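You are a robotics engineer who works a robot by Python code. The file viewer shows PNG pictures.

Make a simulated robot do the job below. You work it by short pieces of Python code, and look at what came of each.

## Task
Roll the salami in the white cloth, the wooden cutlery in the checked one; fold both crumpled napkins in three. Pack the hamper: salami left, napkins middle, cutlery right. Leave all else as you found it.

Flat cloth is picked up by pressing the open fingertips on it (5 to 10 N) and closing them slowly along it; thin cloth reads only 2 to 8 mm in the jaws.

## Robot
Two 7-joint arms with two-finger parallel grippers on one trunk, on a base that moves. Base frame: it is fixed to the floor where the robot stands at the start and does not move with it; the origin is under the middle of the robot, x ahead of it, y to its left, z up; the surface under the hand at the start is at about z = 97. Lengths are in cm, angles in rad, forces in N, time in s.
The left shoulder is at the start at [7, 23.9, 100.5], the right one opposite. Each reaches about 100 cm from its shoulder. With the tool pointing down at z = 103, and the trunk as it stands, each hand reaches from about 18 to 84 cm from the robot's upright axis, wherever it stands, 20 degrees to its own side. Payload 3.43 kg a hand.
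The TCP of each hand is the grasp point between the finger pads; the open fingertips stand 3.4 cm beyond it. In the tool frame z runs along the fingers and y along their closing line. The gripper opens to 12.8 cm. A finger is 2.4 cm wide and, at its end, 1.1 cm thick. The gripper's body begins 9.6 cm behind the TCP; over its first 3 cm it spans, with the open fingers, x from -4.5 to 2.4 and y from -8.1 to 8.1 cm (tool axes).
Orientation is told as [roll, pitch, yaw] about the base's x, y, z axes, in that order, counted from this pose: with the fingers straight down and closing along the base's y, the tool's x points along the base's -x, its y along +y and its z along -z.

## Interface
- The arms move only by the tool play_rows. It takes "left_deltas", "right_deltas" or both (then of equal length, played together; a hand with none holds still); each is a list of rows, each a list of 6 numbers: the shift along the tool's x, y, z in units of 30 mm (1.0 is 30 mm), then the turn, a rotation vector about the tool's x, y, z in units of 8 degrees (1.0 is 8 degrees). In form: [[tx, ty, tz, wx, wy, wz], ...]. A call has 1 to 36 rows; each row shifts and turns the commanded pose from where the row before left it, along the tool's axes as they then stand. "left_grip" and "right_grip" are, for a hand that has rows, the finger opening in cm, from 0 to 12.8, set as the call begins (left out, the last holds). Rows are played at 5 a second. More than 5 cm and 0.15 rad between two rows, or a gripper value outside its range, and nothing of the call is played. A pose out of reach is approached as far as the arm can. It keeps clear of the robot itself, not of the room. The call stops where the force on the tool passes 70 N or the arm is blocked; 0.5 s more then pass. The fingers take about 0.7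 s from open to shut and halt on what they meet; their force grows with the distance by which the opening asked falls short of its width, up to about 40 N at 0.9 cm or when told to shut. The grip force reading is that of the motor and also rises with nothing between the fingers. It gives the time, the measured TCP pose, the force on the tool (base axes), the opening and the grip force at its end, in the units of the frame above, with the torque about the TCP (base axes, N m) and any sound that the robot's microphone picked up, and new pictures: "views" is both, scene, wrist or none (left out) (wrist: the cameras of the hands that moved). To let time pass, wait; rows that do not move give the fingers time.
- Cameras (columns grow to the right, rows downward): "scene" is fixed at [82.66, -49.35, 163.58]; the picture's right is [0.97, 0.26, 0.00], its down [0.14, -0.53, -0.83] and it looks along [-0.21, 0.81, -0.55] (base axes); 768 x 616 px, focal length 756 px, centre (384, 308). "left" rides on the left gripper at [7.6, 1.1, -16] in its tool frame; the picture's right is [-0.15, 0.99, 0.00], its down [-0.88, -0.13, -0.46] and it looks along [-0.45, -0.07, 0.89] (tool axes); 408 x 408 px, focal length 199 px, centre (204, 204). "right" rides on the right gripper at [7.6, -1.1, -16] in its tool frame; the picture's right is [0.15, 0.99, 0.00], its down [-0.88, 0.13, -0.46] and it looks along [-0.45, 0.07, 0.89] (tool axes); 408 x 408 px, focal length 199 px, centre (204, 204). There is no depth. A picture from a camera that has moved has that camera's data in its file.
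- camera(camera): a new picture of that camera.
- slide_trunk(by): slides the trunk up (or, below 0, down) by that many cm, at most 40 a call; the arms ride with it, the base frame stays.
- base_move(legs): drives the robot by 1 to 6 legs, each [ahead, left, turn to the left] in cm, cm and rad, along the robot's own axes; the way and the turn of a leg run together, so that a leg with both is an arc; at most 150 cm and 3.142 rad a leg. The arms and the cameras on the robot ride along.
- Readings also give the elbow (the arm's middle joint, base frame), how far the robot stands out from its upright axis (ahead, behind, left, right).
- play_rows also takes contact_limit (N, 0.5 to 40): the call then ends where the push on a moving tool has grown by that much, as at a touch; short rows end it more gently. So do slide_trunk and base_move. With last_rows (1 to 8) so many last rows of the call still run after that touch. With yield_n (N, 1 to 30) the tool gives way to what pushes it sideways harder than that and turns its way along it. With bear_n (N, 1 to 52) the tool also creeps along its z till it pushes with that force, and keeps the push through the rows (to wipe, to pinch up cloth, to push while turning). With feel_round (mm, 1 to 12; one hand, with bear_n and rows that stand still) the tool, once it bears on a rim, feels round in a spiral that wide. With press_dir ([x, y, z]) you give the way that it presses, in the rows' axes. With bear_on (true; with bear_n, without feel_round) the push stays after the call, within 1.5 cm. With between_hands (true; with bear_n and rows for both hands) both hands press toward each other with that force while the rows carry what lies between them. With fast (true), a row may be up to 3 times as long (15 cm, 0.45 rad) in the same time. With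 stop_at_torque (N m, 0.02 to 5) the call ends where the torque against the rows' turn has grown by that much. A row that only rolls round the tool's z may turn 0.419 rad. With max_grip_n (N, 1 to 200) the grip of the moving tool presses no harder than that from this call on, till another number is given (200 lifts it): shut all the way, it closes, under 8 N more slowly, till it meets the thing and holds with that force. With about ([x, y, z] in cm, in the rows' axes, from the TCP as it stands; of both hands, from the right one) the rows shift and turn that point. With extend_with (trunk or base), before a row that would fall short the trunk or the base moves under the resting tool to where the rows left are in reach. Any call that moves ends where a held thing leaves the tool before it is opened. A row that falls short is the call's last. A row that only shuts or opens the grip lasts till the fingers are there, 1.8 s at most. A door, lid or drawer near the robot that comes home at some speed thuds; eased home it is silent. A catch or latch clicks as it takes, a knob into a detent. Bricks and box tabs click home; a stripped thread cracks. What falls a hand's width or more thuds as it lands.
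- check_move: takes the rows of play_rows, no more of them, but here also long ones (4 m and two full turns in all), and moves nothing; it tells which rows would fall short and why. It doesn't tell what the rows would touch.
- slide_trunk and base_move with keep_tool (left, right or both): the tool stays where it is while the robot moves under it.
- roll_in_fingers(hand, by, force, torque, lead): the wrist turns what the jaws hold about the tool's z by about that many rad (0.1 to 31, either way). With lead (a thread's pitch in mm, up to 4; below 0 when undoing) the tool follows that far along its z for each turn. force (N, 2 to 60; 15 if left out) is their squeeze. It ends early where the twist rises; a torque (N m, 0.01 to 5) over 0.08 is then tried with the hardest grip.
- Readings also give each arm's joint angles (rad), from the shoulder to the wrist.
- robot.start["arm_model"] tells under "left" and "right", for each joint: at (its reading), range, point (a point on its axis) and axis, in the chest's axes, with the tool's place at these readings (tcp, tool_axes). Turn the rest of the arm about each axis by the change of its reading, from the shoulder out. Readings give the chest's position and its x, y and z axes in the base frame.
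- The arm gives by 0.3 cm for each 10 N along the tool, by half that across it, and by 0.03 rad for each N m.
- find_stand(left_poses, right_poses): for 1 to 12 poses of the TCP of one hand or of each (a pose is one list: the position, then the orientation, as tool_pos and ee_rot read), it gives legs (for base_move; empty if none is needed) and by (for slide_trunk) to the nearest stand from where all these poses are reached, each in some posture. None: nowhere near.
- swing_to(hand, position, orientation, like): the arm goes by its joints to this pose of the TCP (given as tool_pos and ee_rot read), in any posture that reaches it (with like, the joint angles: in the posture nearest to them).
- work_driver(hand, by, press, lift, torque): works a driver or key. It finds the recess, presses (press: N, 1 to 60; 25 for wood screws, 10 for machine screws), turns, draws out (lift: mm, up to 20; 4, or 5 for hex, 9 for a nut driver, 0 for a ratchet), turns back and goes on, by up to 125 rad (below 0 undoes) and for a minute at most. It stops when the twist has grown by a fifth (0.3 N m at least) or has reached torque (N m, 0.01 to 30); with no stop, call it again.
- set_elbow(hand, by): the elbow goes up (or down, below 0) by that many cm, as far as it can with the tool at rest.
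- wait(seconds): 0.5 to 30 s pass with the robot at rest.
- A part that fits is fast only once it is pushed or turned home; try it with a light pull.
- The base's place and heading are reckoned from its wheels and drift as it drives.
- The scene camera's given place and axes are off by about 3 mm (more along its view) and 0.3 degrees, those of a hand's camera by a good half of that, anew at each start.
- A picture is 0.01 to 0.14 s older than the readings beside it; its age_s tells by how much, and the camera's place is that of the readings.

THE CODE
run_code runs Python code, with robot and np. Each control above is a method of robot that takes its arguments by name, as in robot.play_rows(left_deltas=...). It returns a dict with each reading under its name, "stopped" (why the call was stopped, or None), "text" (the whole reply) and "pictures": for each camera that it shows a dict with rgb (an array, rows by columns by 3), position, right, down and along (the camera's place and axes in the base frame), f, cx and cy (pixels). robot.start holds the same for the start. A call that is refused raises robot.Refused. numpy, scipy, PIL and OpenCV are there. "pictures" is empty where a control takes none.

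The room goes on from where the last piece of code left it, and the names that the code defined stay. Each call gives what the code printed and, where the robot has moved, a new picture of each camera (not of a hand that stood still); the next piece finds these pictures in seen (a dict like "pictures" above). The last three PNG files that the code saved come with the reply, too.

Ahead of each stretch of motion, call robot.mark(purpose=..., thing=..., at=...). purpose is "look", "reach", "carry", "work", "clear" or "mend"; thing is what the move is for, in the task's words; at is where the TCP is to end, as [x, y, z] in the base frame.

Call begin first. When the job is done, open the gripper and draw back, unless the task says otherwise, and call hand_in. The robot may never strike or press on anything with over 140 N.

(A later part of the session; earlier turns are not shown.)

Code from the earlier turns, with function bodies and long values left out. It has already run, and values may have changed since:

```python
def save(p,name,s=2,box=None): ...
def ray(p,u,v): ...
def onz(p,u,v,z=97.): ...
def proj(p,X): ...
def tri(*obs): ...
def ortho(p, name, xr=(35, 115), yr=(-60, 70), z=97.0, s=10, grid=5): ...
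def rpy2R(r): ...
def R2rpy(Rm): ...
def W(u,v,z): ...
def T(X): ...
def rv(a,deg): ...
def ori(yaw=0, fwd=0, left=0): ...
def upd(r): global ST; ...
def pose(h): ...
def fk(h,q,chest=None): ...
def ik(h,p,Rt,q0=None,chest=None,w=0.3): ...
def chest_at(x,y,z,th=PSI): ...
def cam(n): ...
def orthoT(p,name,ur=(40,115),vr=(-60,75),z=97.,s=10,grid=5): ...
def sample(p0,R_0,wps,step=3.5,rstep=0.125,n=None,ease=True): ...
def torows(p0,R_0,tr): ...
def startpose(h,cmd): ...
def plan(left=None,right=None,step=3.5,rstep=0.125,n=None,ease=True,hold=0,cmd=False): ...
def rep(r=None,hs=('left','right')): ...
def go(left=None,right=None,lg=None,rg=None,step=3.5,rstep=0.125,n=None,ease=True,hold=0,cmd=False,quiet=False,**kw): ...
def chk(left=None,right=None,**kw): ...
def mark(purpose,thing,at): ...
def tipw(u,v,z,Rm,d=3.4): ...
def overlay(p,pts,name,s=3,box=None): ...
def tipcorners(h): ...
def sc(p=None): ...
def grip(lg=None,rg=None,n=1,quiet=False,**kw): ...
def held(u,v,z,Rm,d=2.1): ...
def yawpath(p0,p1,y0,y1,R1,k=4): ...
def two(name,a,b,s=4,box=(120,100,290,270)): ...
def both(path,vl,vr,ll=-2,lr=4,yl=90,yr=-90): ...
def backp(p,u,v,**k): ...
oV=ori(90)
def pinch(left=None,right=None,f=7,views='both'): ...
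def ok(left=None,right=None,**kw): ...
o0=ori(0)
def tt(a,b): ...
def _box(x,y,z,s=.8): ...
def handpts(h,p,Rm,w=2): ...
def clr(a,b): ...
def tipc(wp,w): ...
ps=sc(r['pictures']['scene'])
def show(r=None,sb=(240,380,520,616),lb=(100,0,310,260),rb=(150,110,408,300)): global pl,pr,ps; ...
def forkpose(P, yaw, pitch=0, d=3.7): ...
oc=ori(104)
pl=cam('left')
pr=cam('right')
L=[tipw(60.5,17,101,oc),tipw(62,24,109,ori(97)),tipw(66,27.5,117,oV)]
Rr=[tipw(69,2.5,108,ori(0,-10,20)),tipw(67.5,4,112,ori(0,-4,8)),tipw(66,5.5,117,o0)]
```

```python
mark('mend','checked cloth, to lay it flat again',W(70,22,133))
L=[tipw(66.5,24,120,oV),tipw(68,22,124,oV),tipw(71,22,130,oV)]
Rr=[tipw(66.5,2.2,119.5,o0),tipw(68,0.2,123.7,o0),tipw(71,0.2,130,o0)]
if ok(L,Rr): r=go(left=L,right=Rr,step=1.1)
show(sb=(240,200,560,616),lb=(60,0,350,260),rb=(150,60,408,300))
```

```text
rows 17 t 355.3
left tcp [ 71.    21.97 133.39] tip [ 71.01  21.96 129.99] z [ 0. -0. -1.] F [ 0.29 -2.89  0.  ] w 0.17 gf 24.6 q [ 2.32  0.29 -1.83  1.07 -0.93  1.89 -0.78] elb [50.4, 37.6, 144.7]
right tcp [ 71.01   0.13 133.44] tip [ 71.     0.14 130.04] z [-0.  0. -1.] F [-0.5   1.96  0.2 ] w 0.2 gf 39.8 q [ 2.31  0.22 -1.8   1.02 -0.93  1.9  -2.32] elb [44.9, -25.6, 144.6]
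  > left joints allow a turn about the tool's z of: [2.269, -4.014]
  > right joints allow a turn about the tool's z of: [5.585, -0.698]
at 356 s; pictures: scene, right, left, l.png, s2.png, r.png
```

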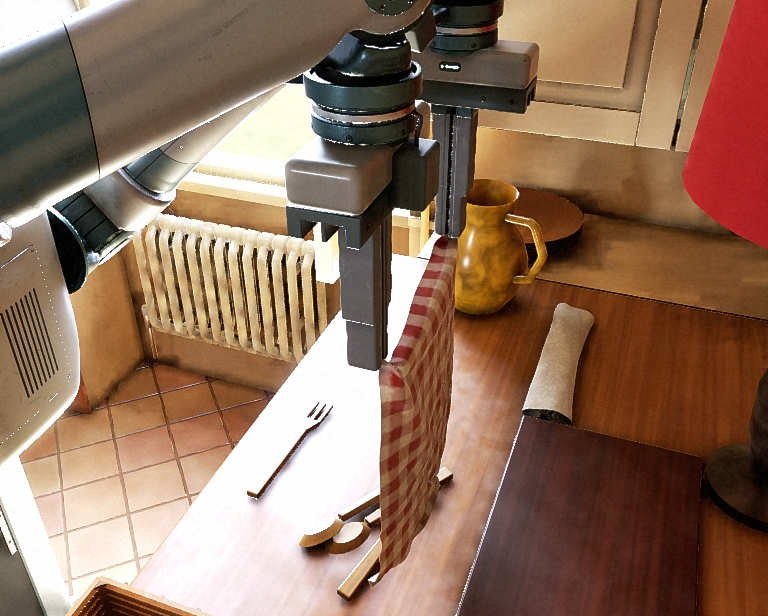

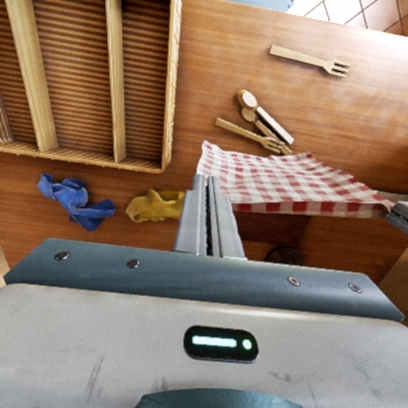

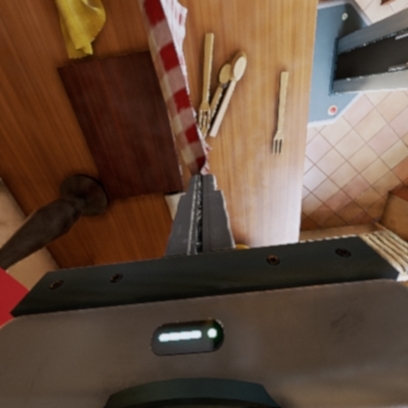

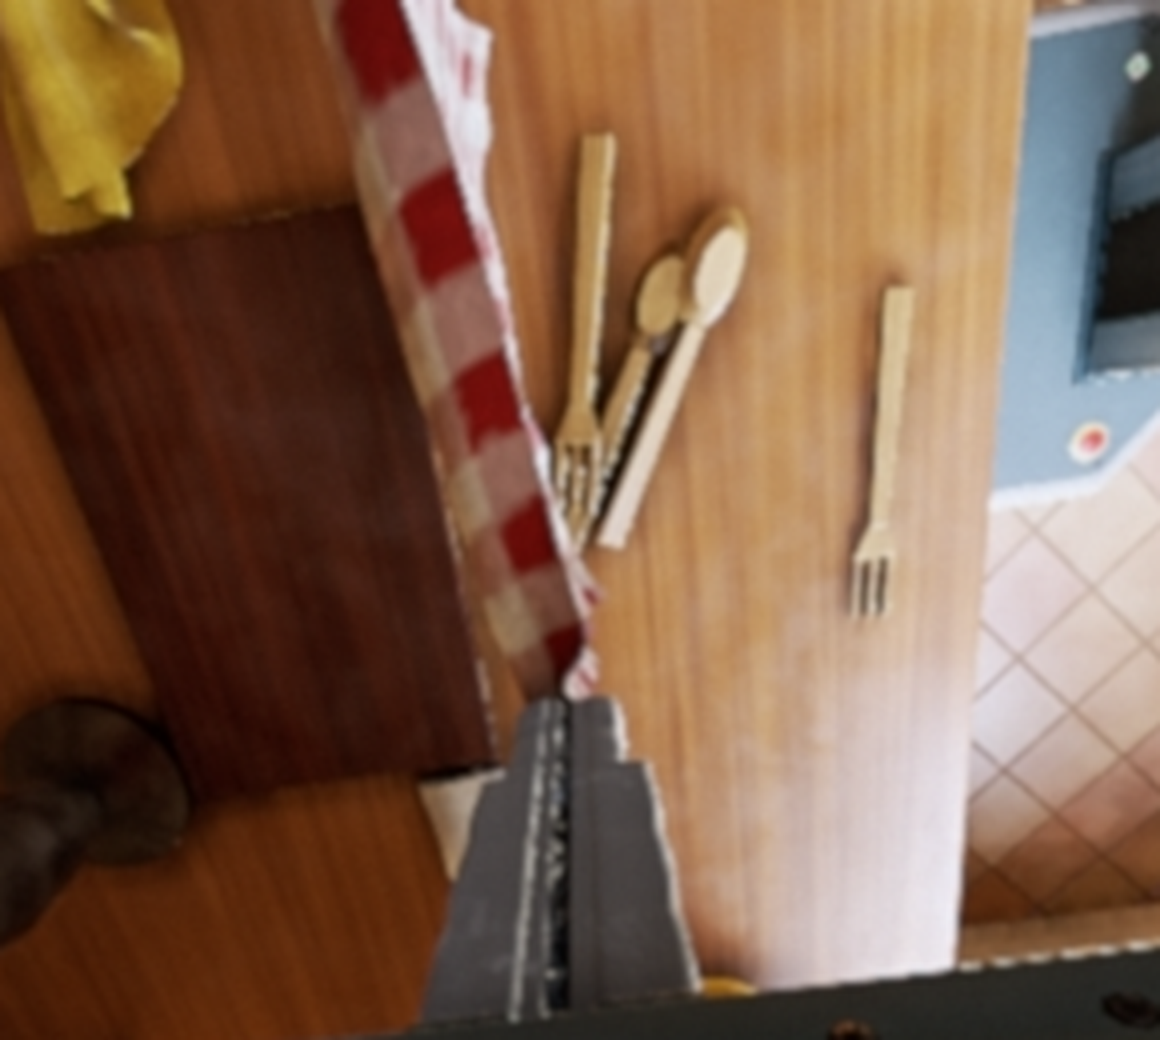

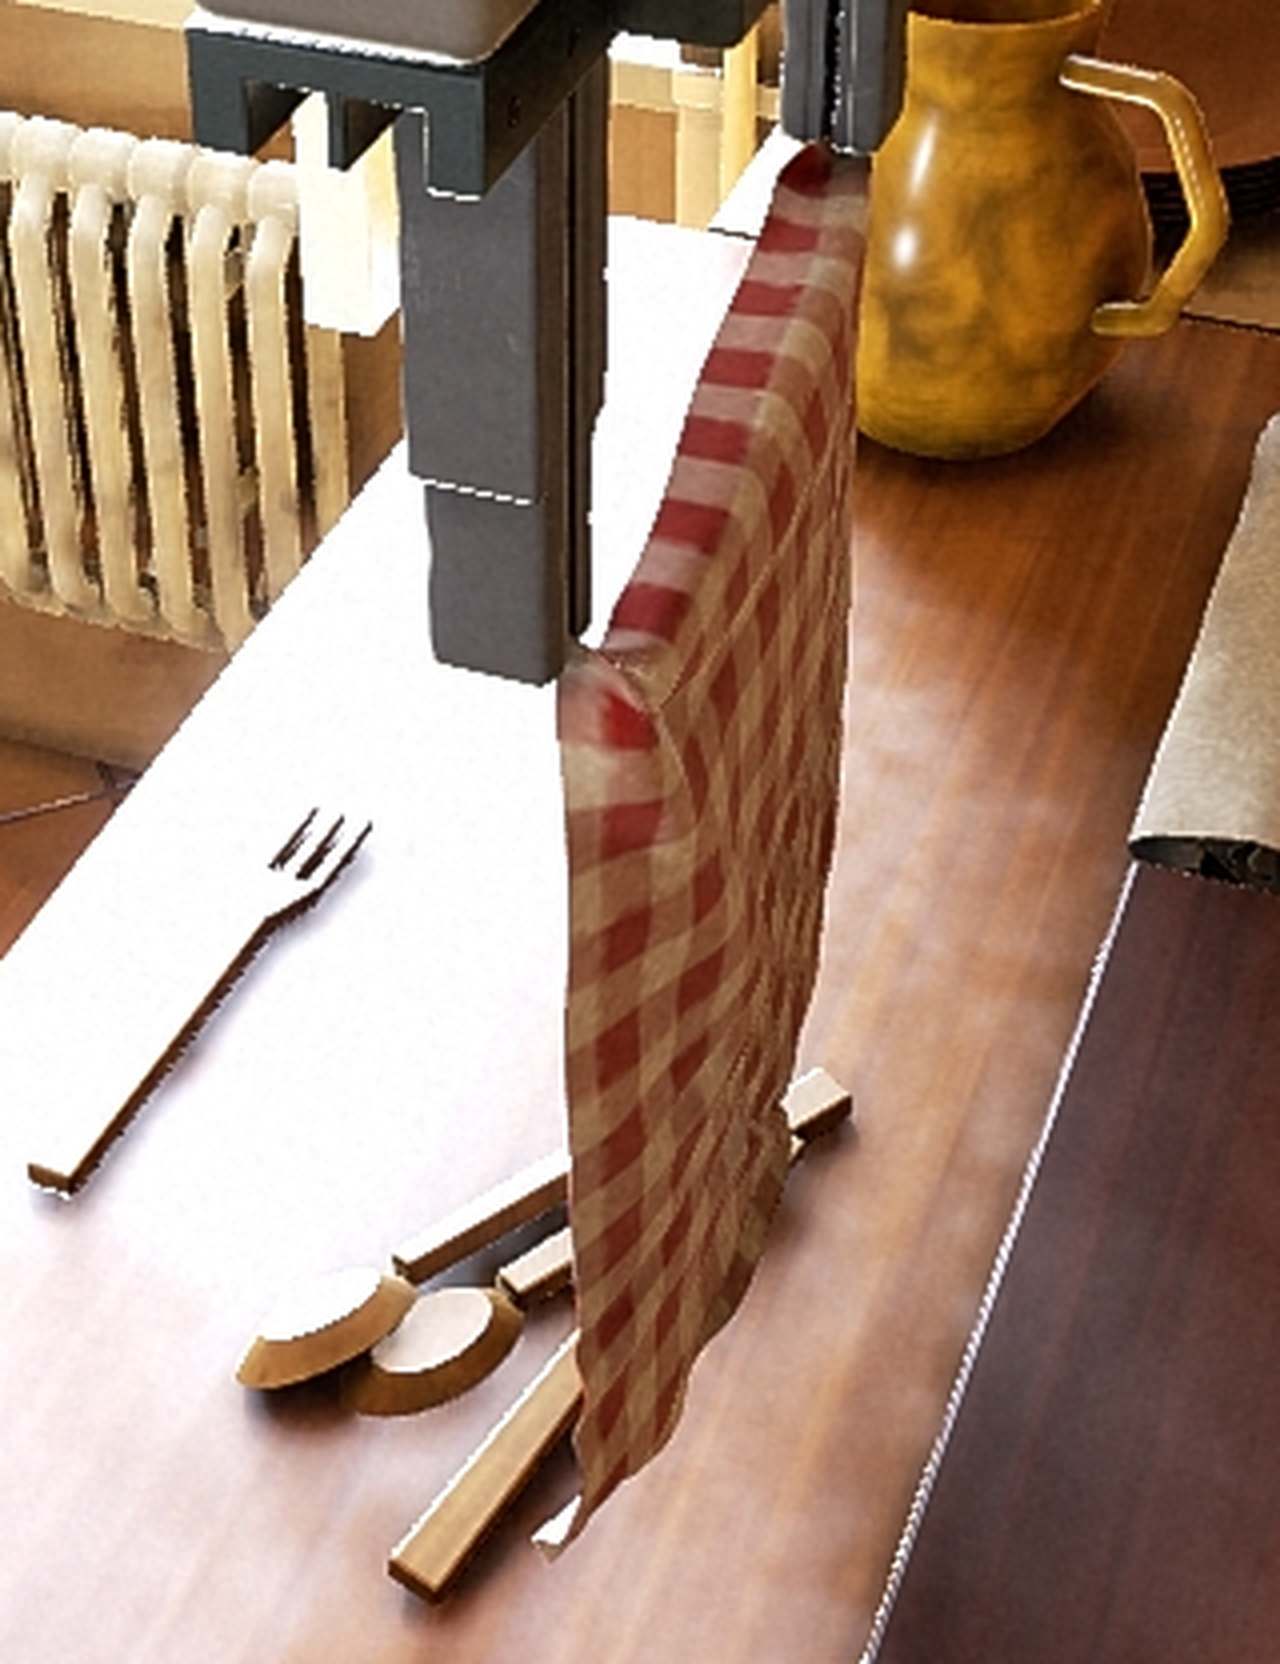

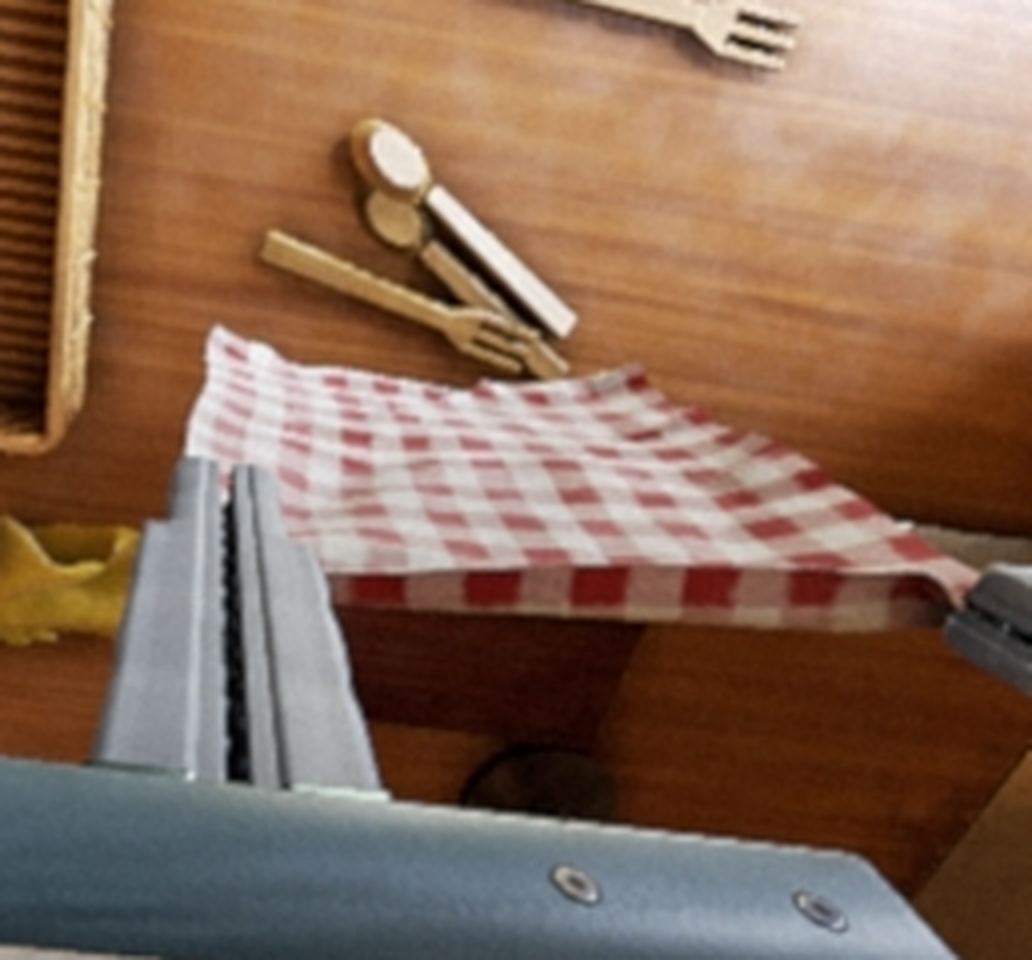

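```python
NAP2=[pl,pr]
print(tt((ps,376,585),(pr,204.5,141.5)))
print('left bottom',backp(pr,310,151.5,u_=71))
orthoT(pr,'o.png',(44,115),(-55,40),97.4,12,5)
orthoT(pl,'o2.png',(46,76),(0,36),97.6,30,2)
save(pr,'r.png',10,(20,155,200,245))
```

```text
(array([ 71.27,   0.51, 103.49]), 0.29)
left bottom [71.   29.63 94.46]
at 356 s; pictures: o.png, o2.png, r.png
```

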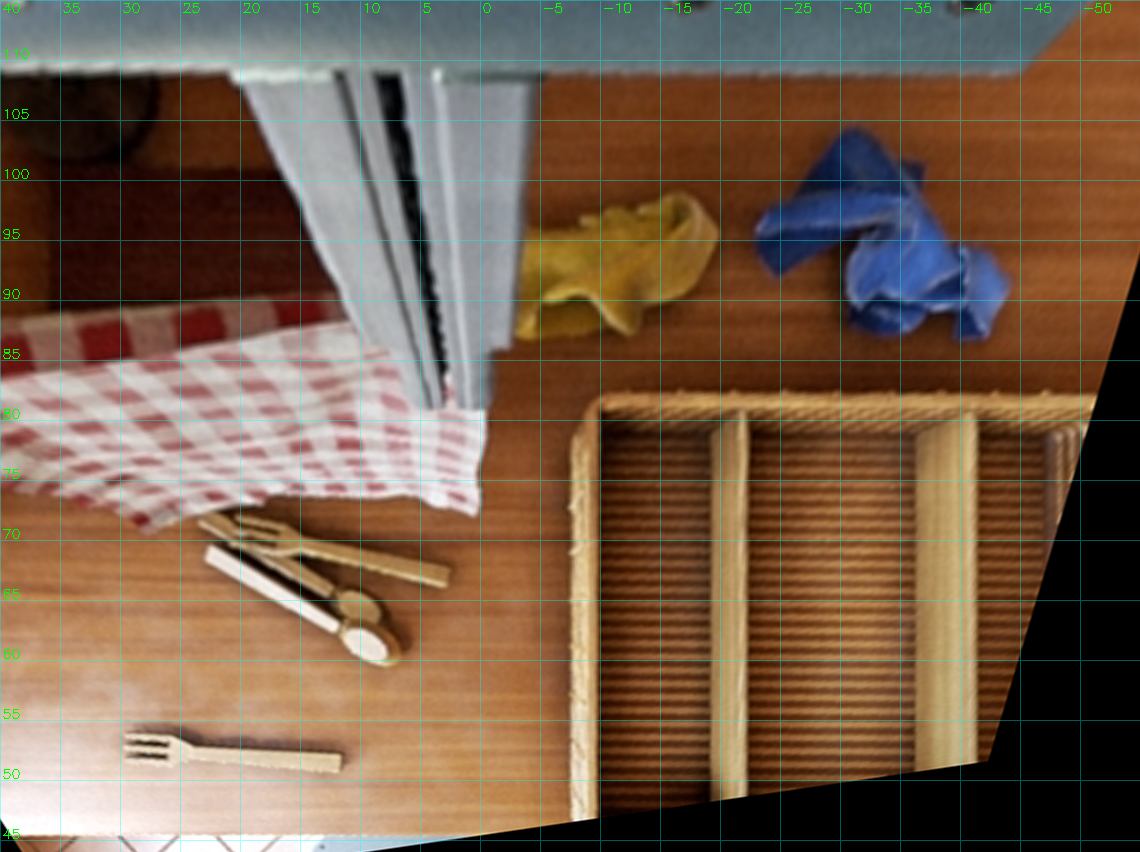

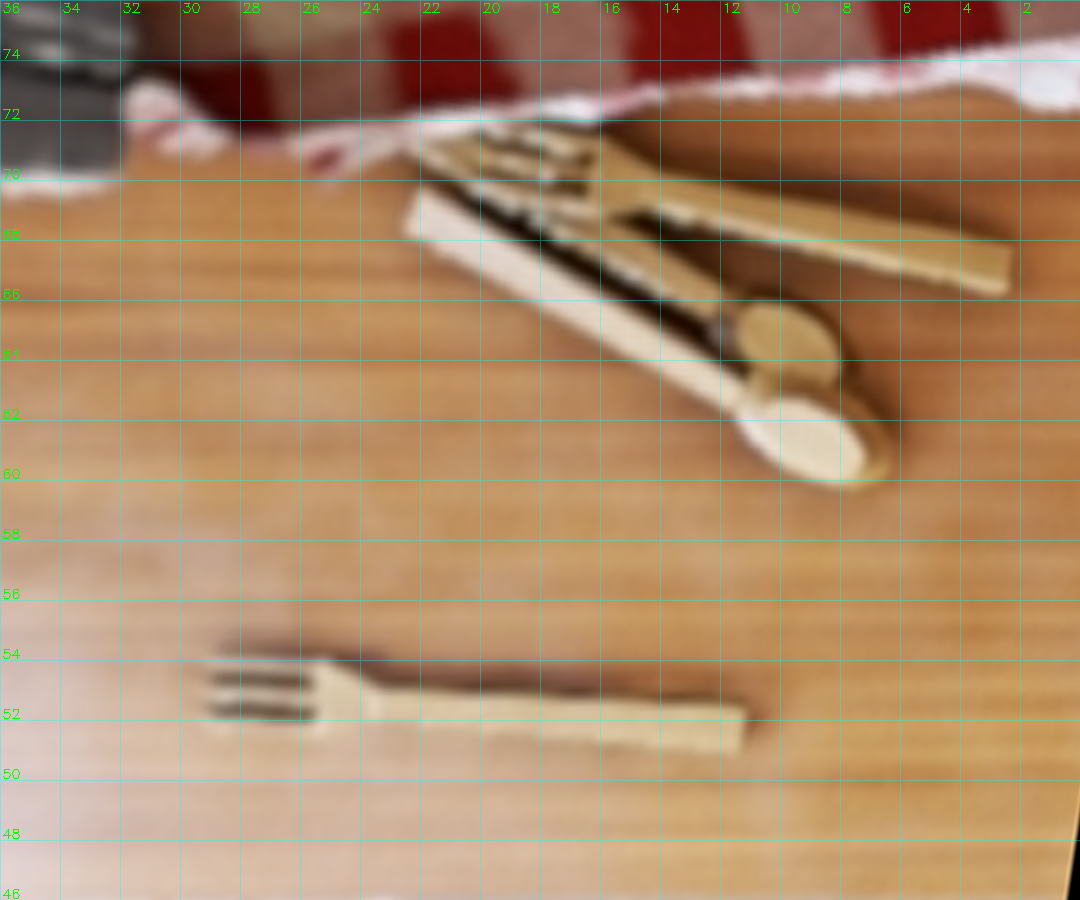

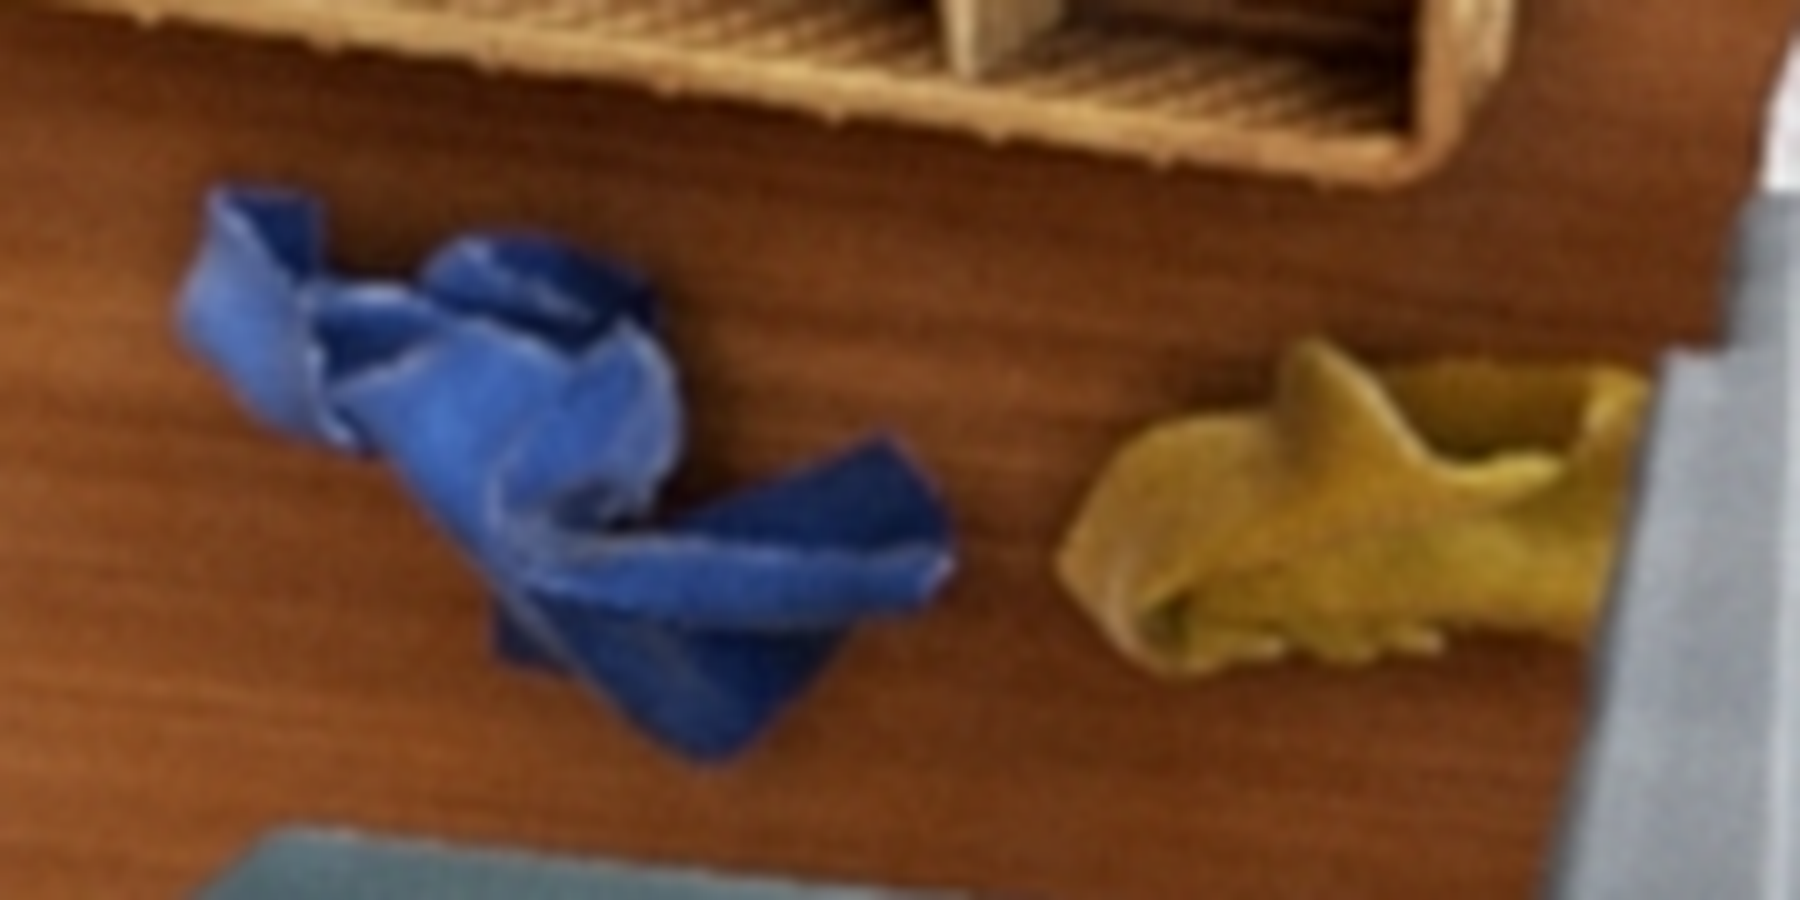

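```python
mark('mend','checked cloth, laid flat',W(75.6,50,101.7))
vl,vr=49.7,28.0
def both(path,vl,vr,Lo,Ro):
    return [tipw(p[0],vl,p[1],Lo(p),)+tuple(p[3:]) for p in path],[tipw(p[0],vr,p[1],Ro(p))+tuple(p[3:]) for p in path]
L1=[tipw(60,40,129.5,oV),tipw(47.5,vl,126,oV)];R1=[tipw(60,18.3,129.5,o0),tipw(47.5,vr,126,o0)]
if ok(L1,R1): r=go(left=L1,right=R1,step=3,hold=2)
path=[(49.3,123.2,0),(61.5,111.5,3),(73,100.2,7),(75.6,98.3,8)]
L2,R2=both(path,vl,vr,lambda p:ori(90,p[2],0),lambda p:ori(0,p[2],p[2]*.6))
print(ok(L2,R2))
show(sb=(150,150,560,616),lb=(60,0,350,260),rb=(150,60,408,300))
```

```text
rows 16 t 360.0
left tcp [ 47.43  49.73 129.47] tip [ 47.43  49.73 126.07] z [-0.  0. -1.] F [ 0.02 -2.21 -0.2 ] w 0.17 gf 25.1 q [ 2.74  1.08 -1.99  1.87 -0.87  2.01 -0.74] elb [32.2, 66.8, 137.0]
right tcp [ 47.58  27.96 129.35] tip [ 47.58  27.95 125.95] z [-0. -0. -1.] F [-0.58  1.75  0.5 ] w 0.2 gf 39.7 q [ 2.47 -0.14 -1.64  1.34 -0.66  1.6  -1.68] elb [40.7, -9.6, 149.4]
  > left_mean force: [-0.15, -2.04, -0.02]
  > right_mean force: [-0.02, 1.88, 0.73]
  > left joints allow a turn about the tool's z of: [2.269, -3.84]
  > right joints allow a turn about the tool's z of: [2.618, -1.571]
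True
at 360 s; pictures: scene, right, left, l.png, s2.png, r.png
```

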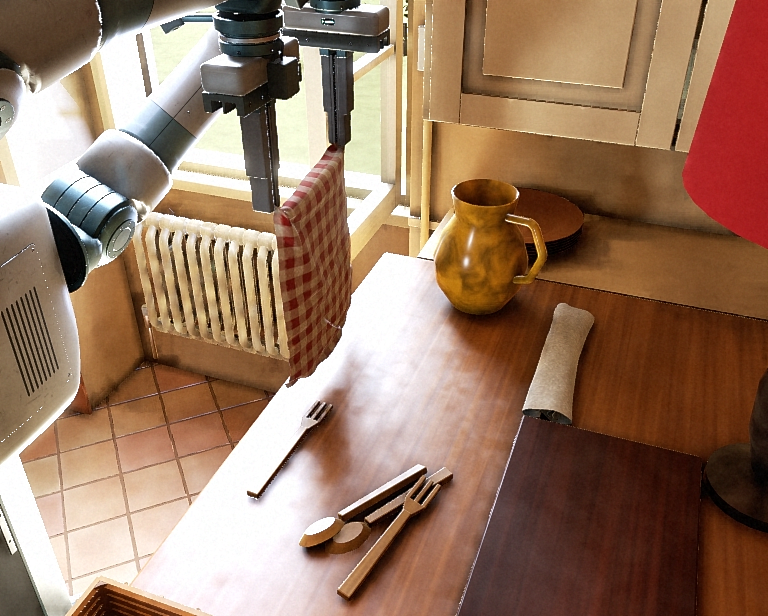

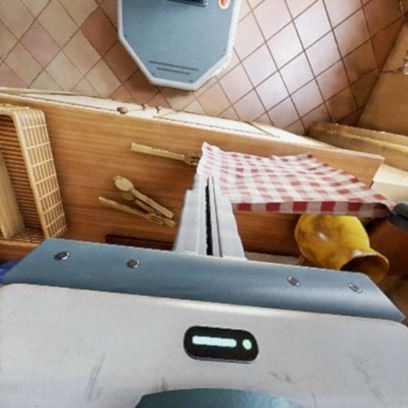

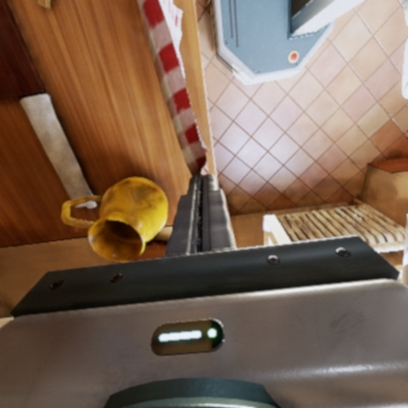

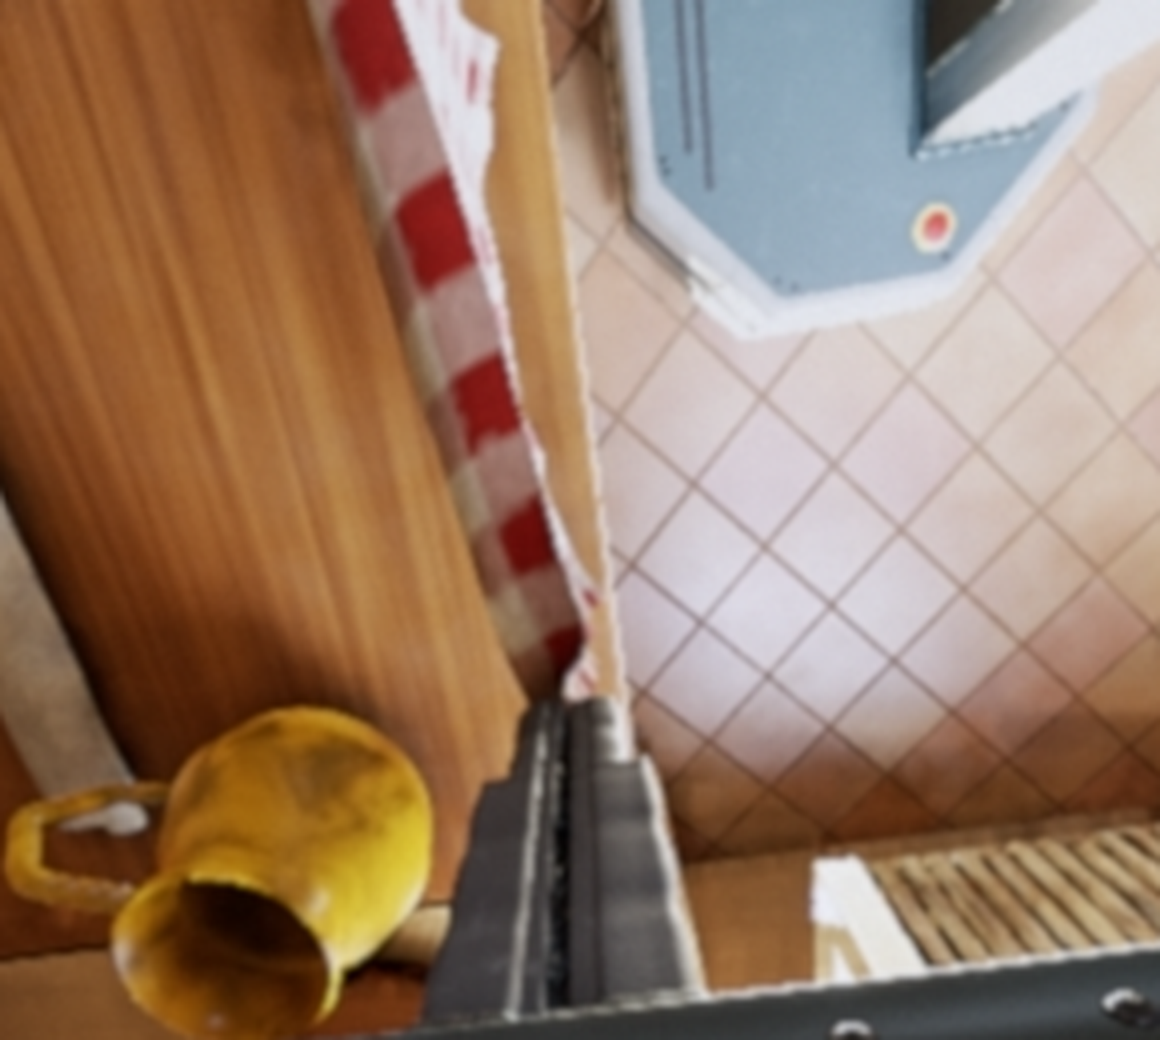

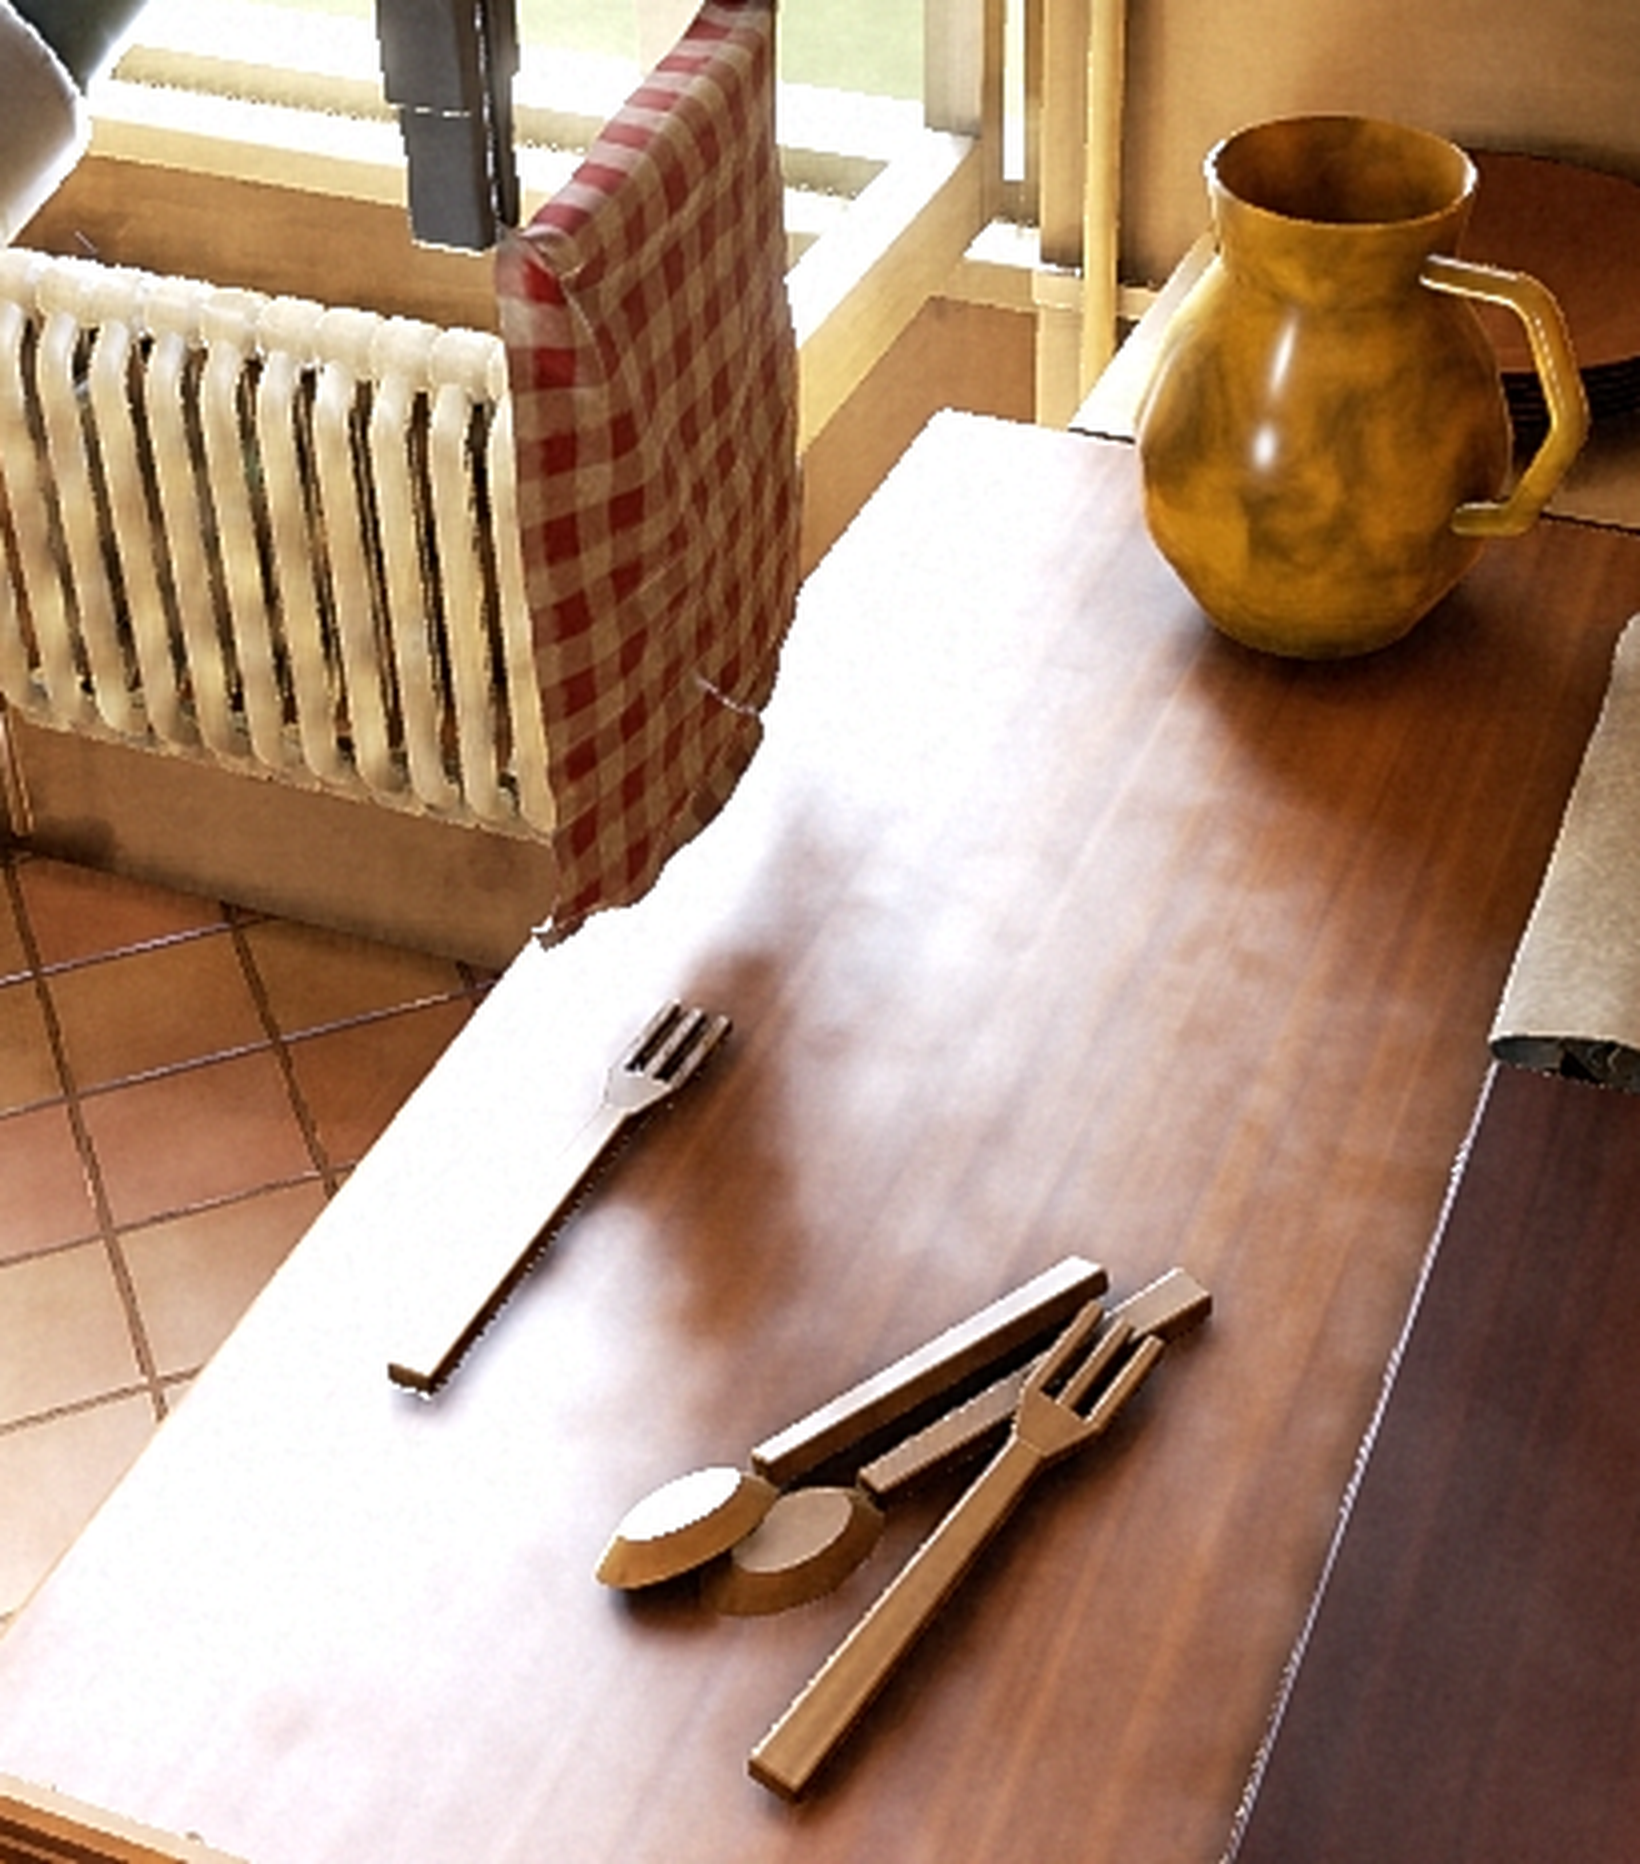

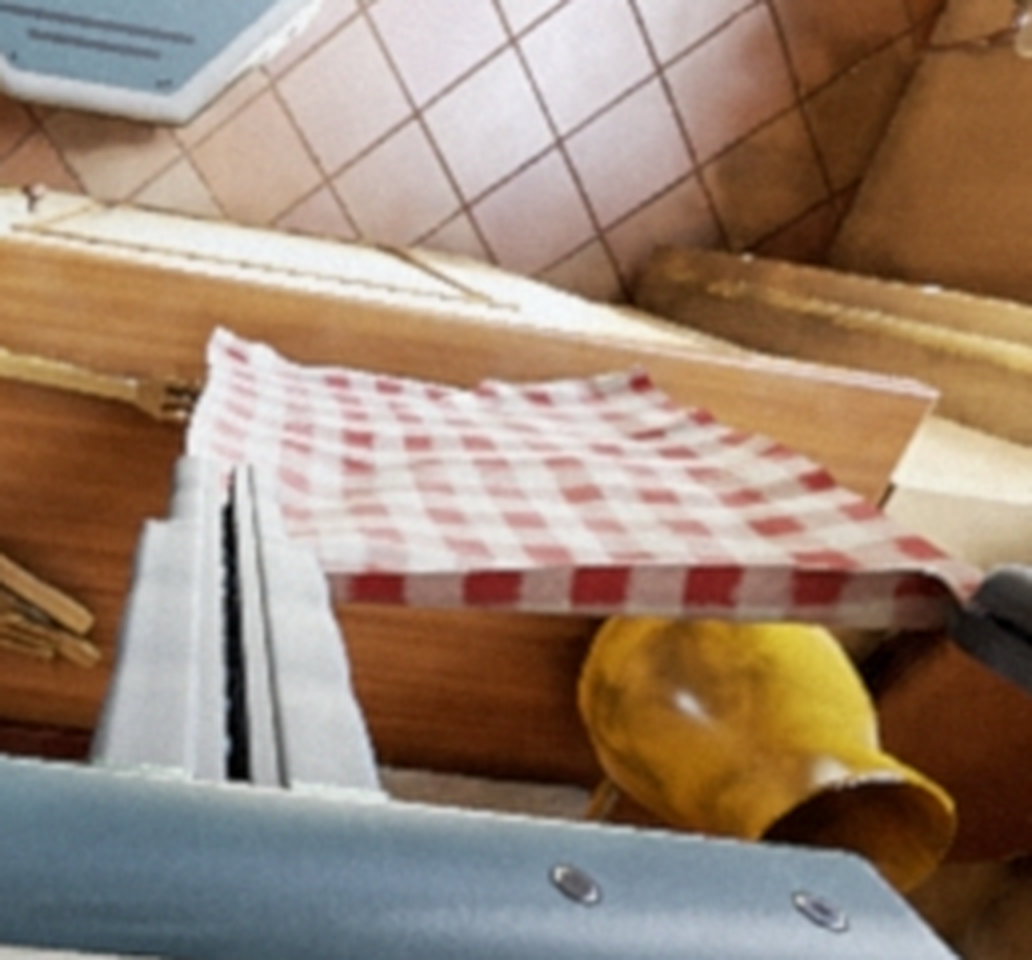

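```python
r=go(left=L2,right=R2,step=2.2)
show(sb=(280,260,560,516),lb=(60,0,408,260),rb=(150,0,408,300))
orthoT(pl,'l.png',(44,82),(20,58),97.3,24,2)
```

```text
rows 20 t 365.7
left tcp [ 75.17  49.73 101.73] tip [75.64 49.76 98.36] z [ 0.14  0.01 -0.99] F [-0.54 -2.67  0.5 ] w 0.17 gf 24.8 q [ 2.08  0.89 -2.13  1.57 -1.34  1.31 -0.98] elb [47.8, 60.4, 129.3]
right tcp [ 75.1   27.7  101.74] tip [75.59 27.99 98.39] z [ 0.14  0.09 -0.99] F [-1.38  1.77  0.6 ] w 0.2 gf 40.2 q [ 1.96 -0.2  -2.    1.07 -1.09  1.21 -2.  ] elb [53.5, -8.6, 130.9]
  > left joints allow a turn about the tool's z of: [1.92, -4.014]
  > right joints allow a turn about the tool's z of: [3.142, -1.047]
at 366 s; pictures: scene, right, left, s2.png, r.png, l.png
```

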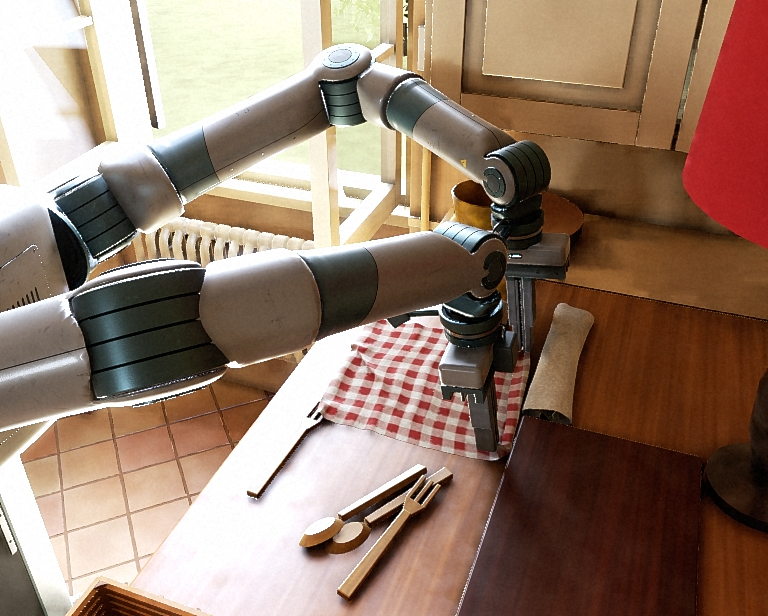

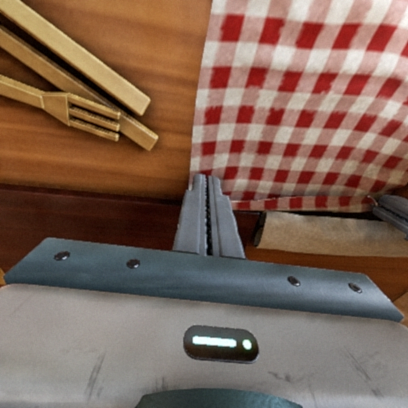

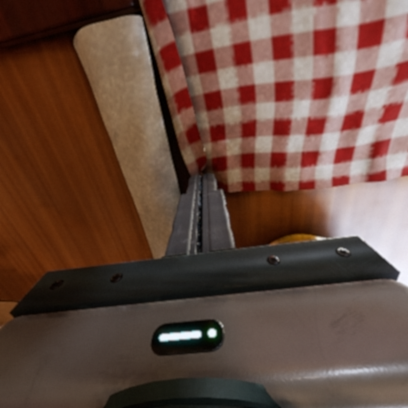

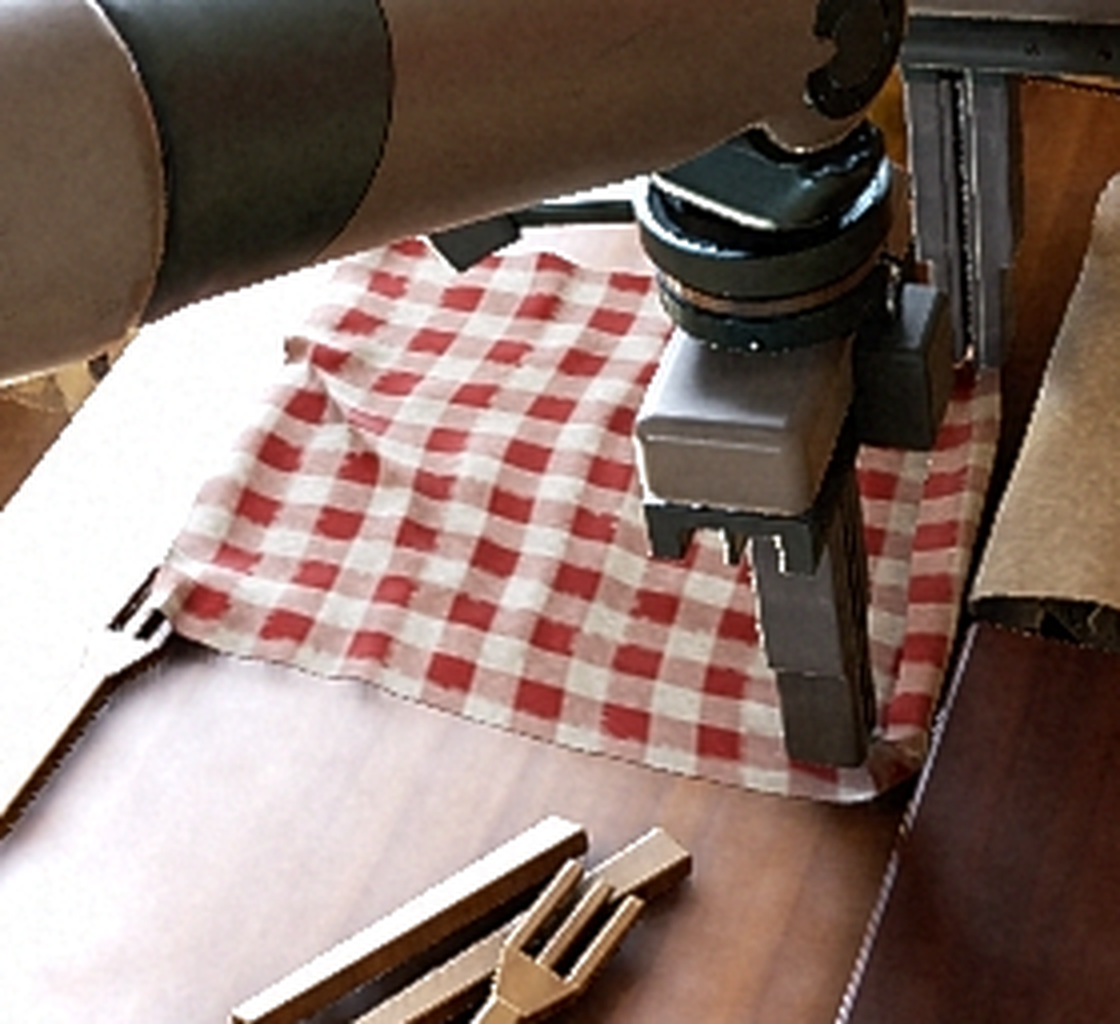

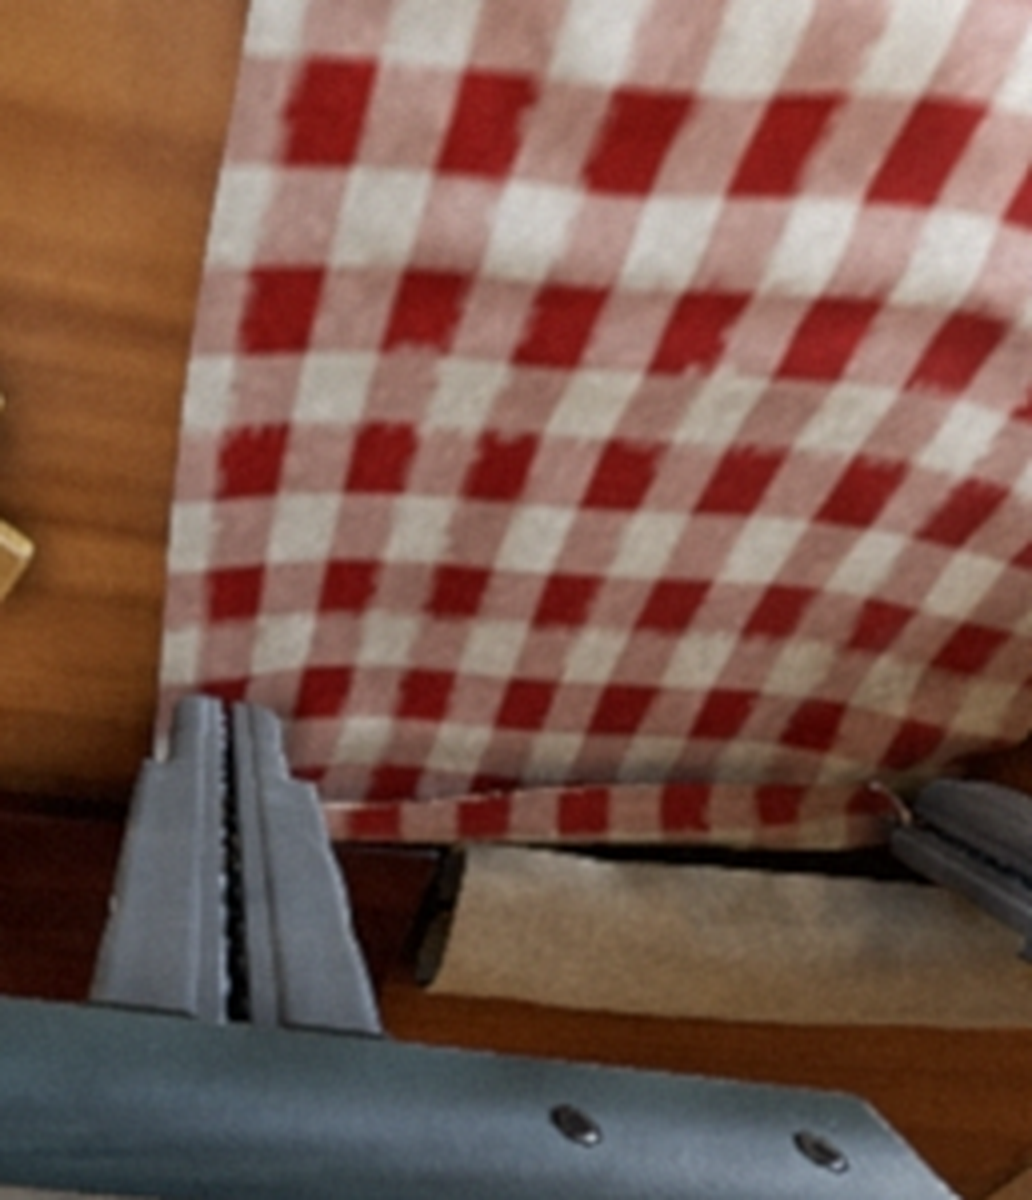

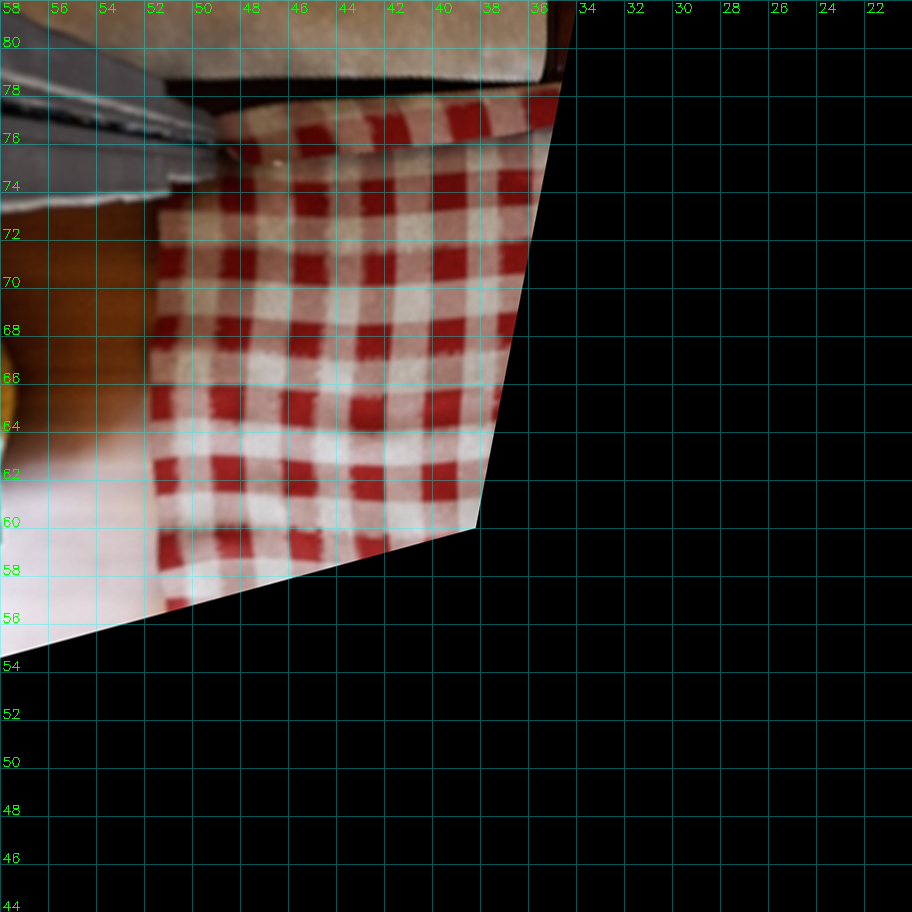

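```python
save(ps,'s2.png',6,(230,385,480,610))
save(pr,'r.png',6,(0,0,200,170))
PRc=pr;PSc=ps
orthoT(ps,'o.png',(46,82),(0,56),97.8,20,2)
```

```text
at 366 s; pictures: s2.png, r.png, o.png
```

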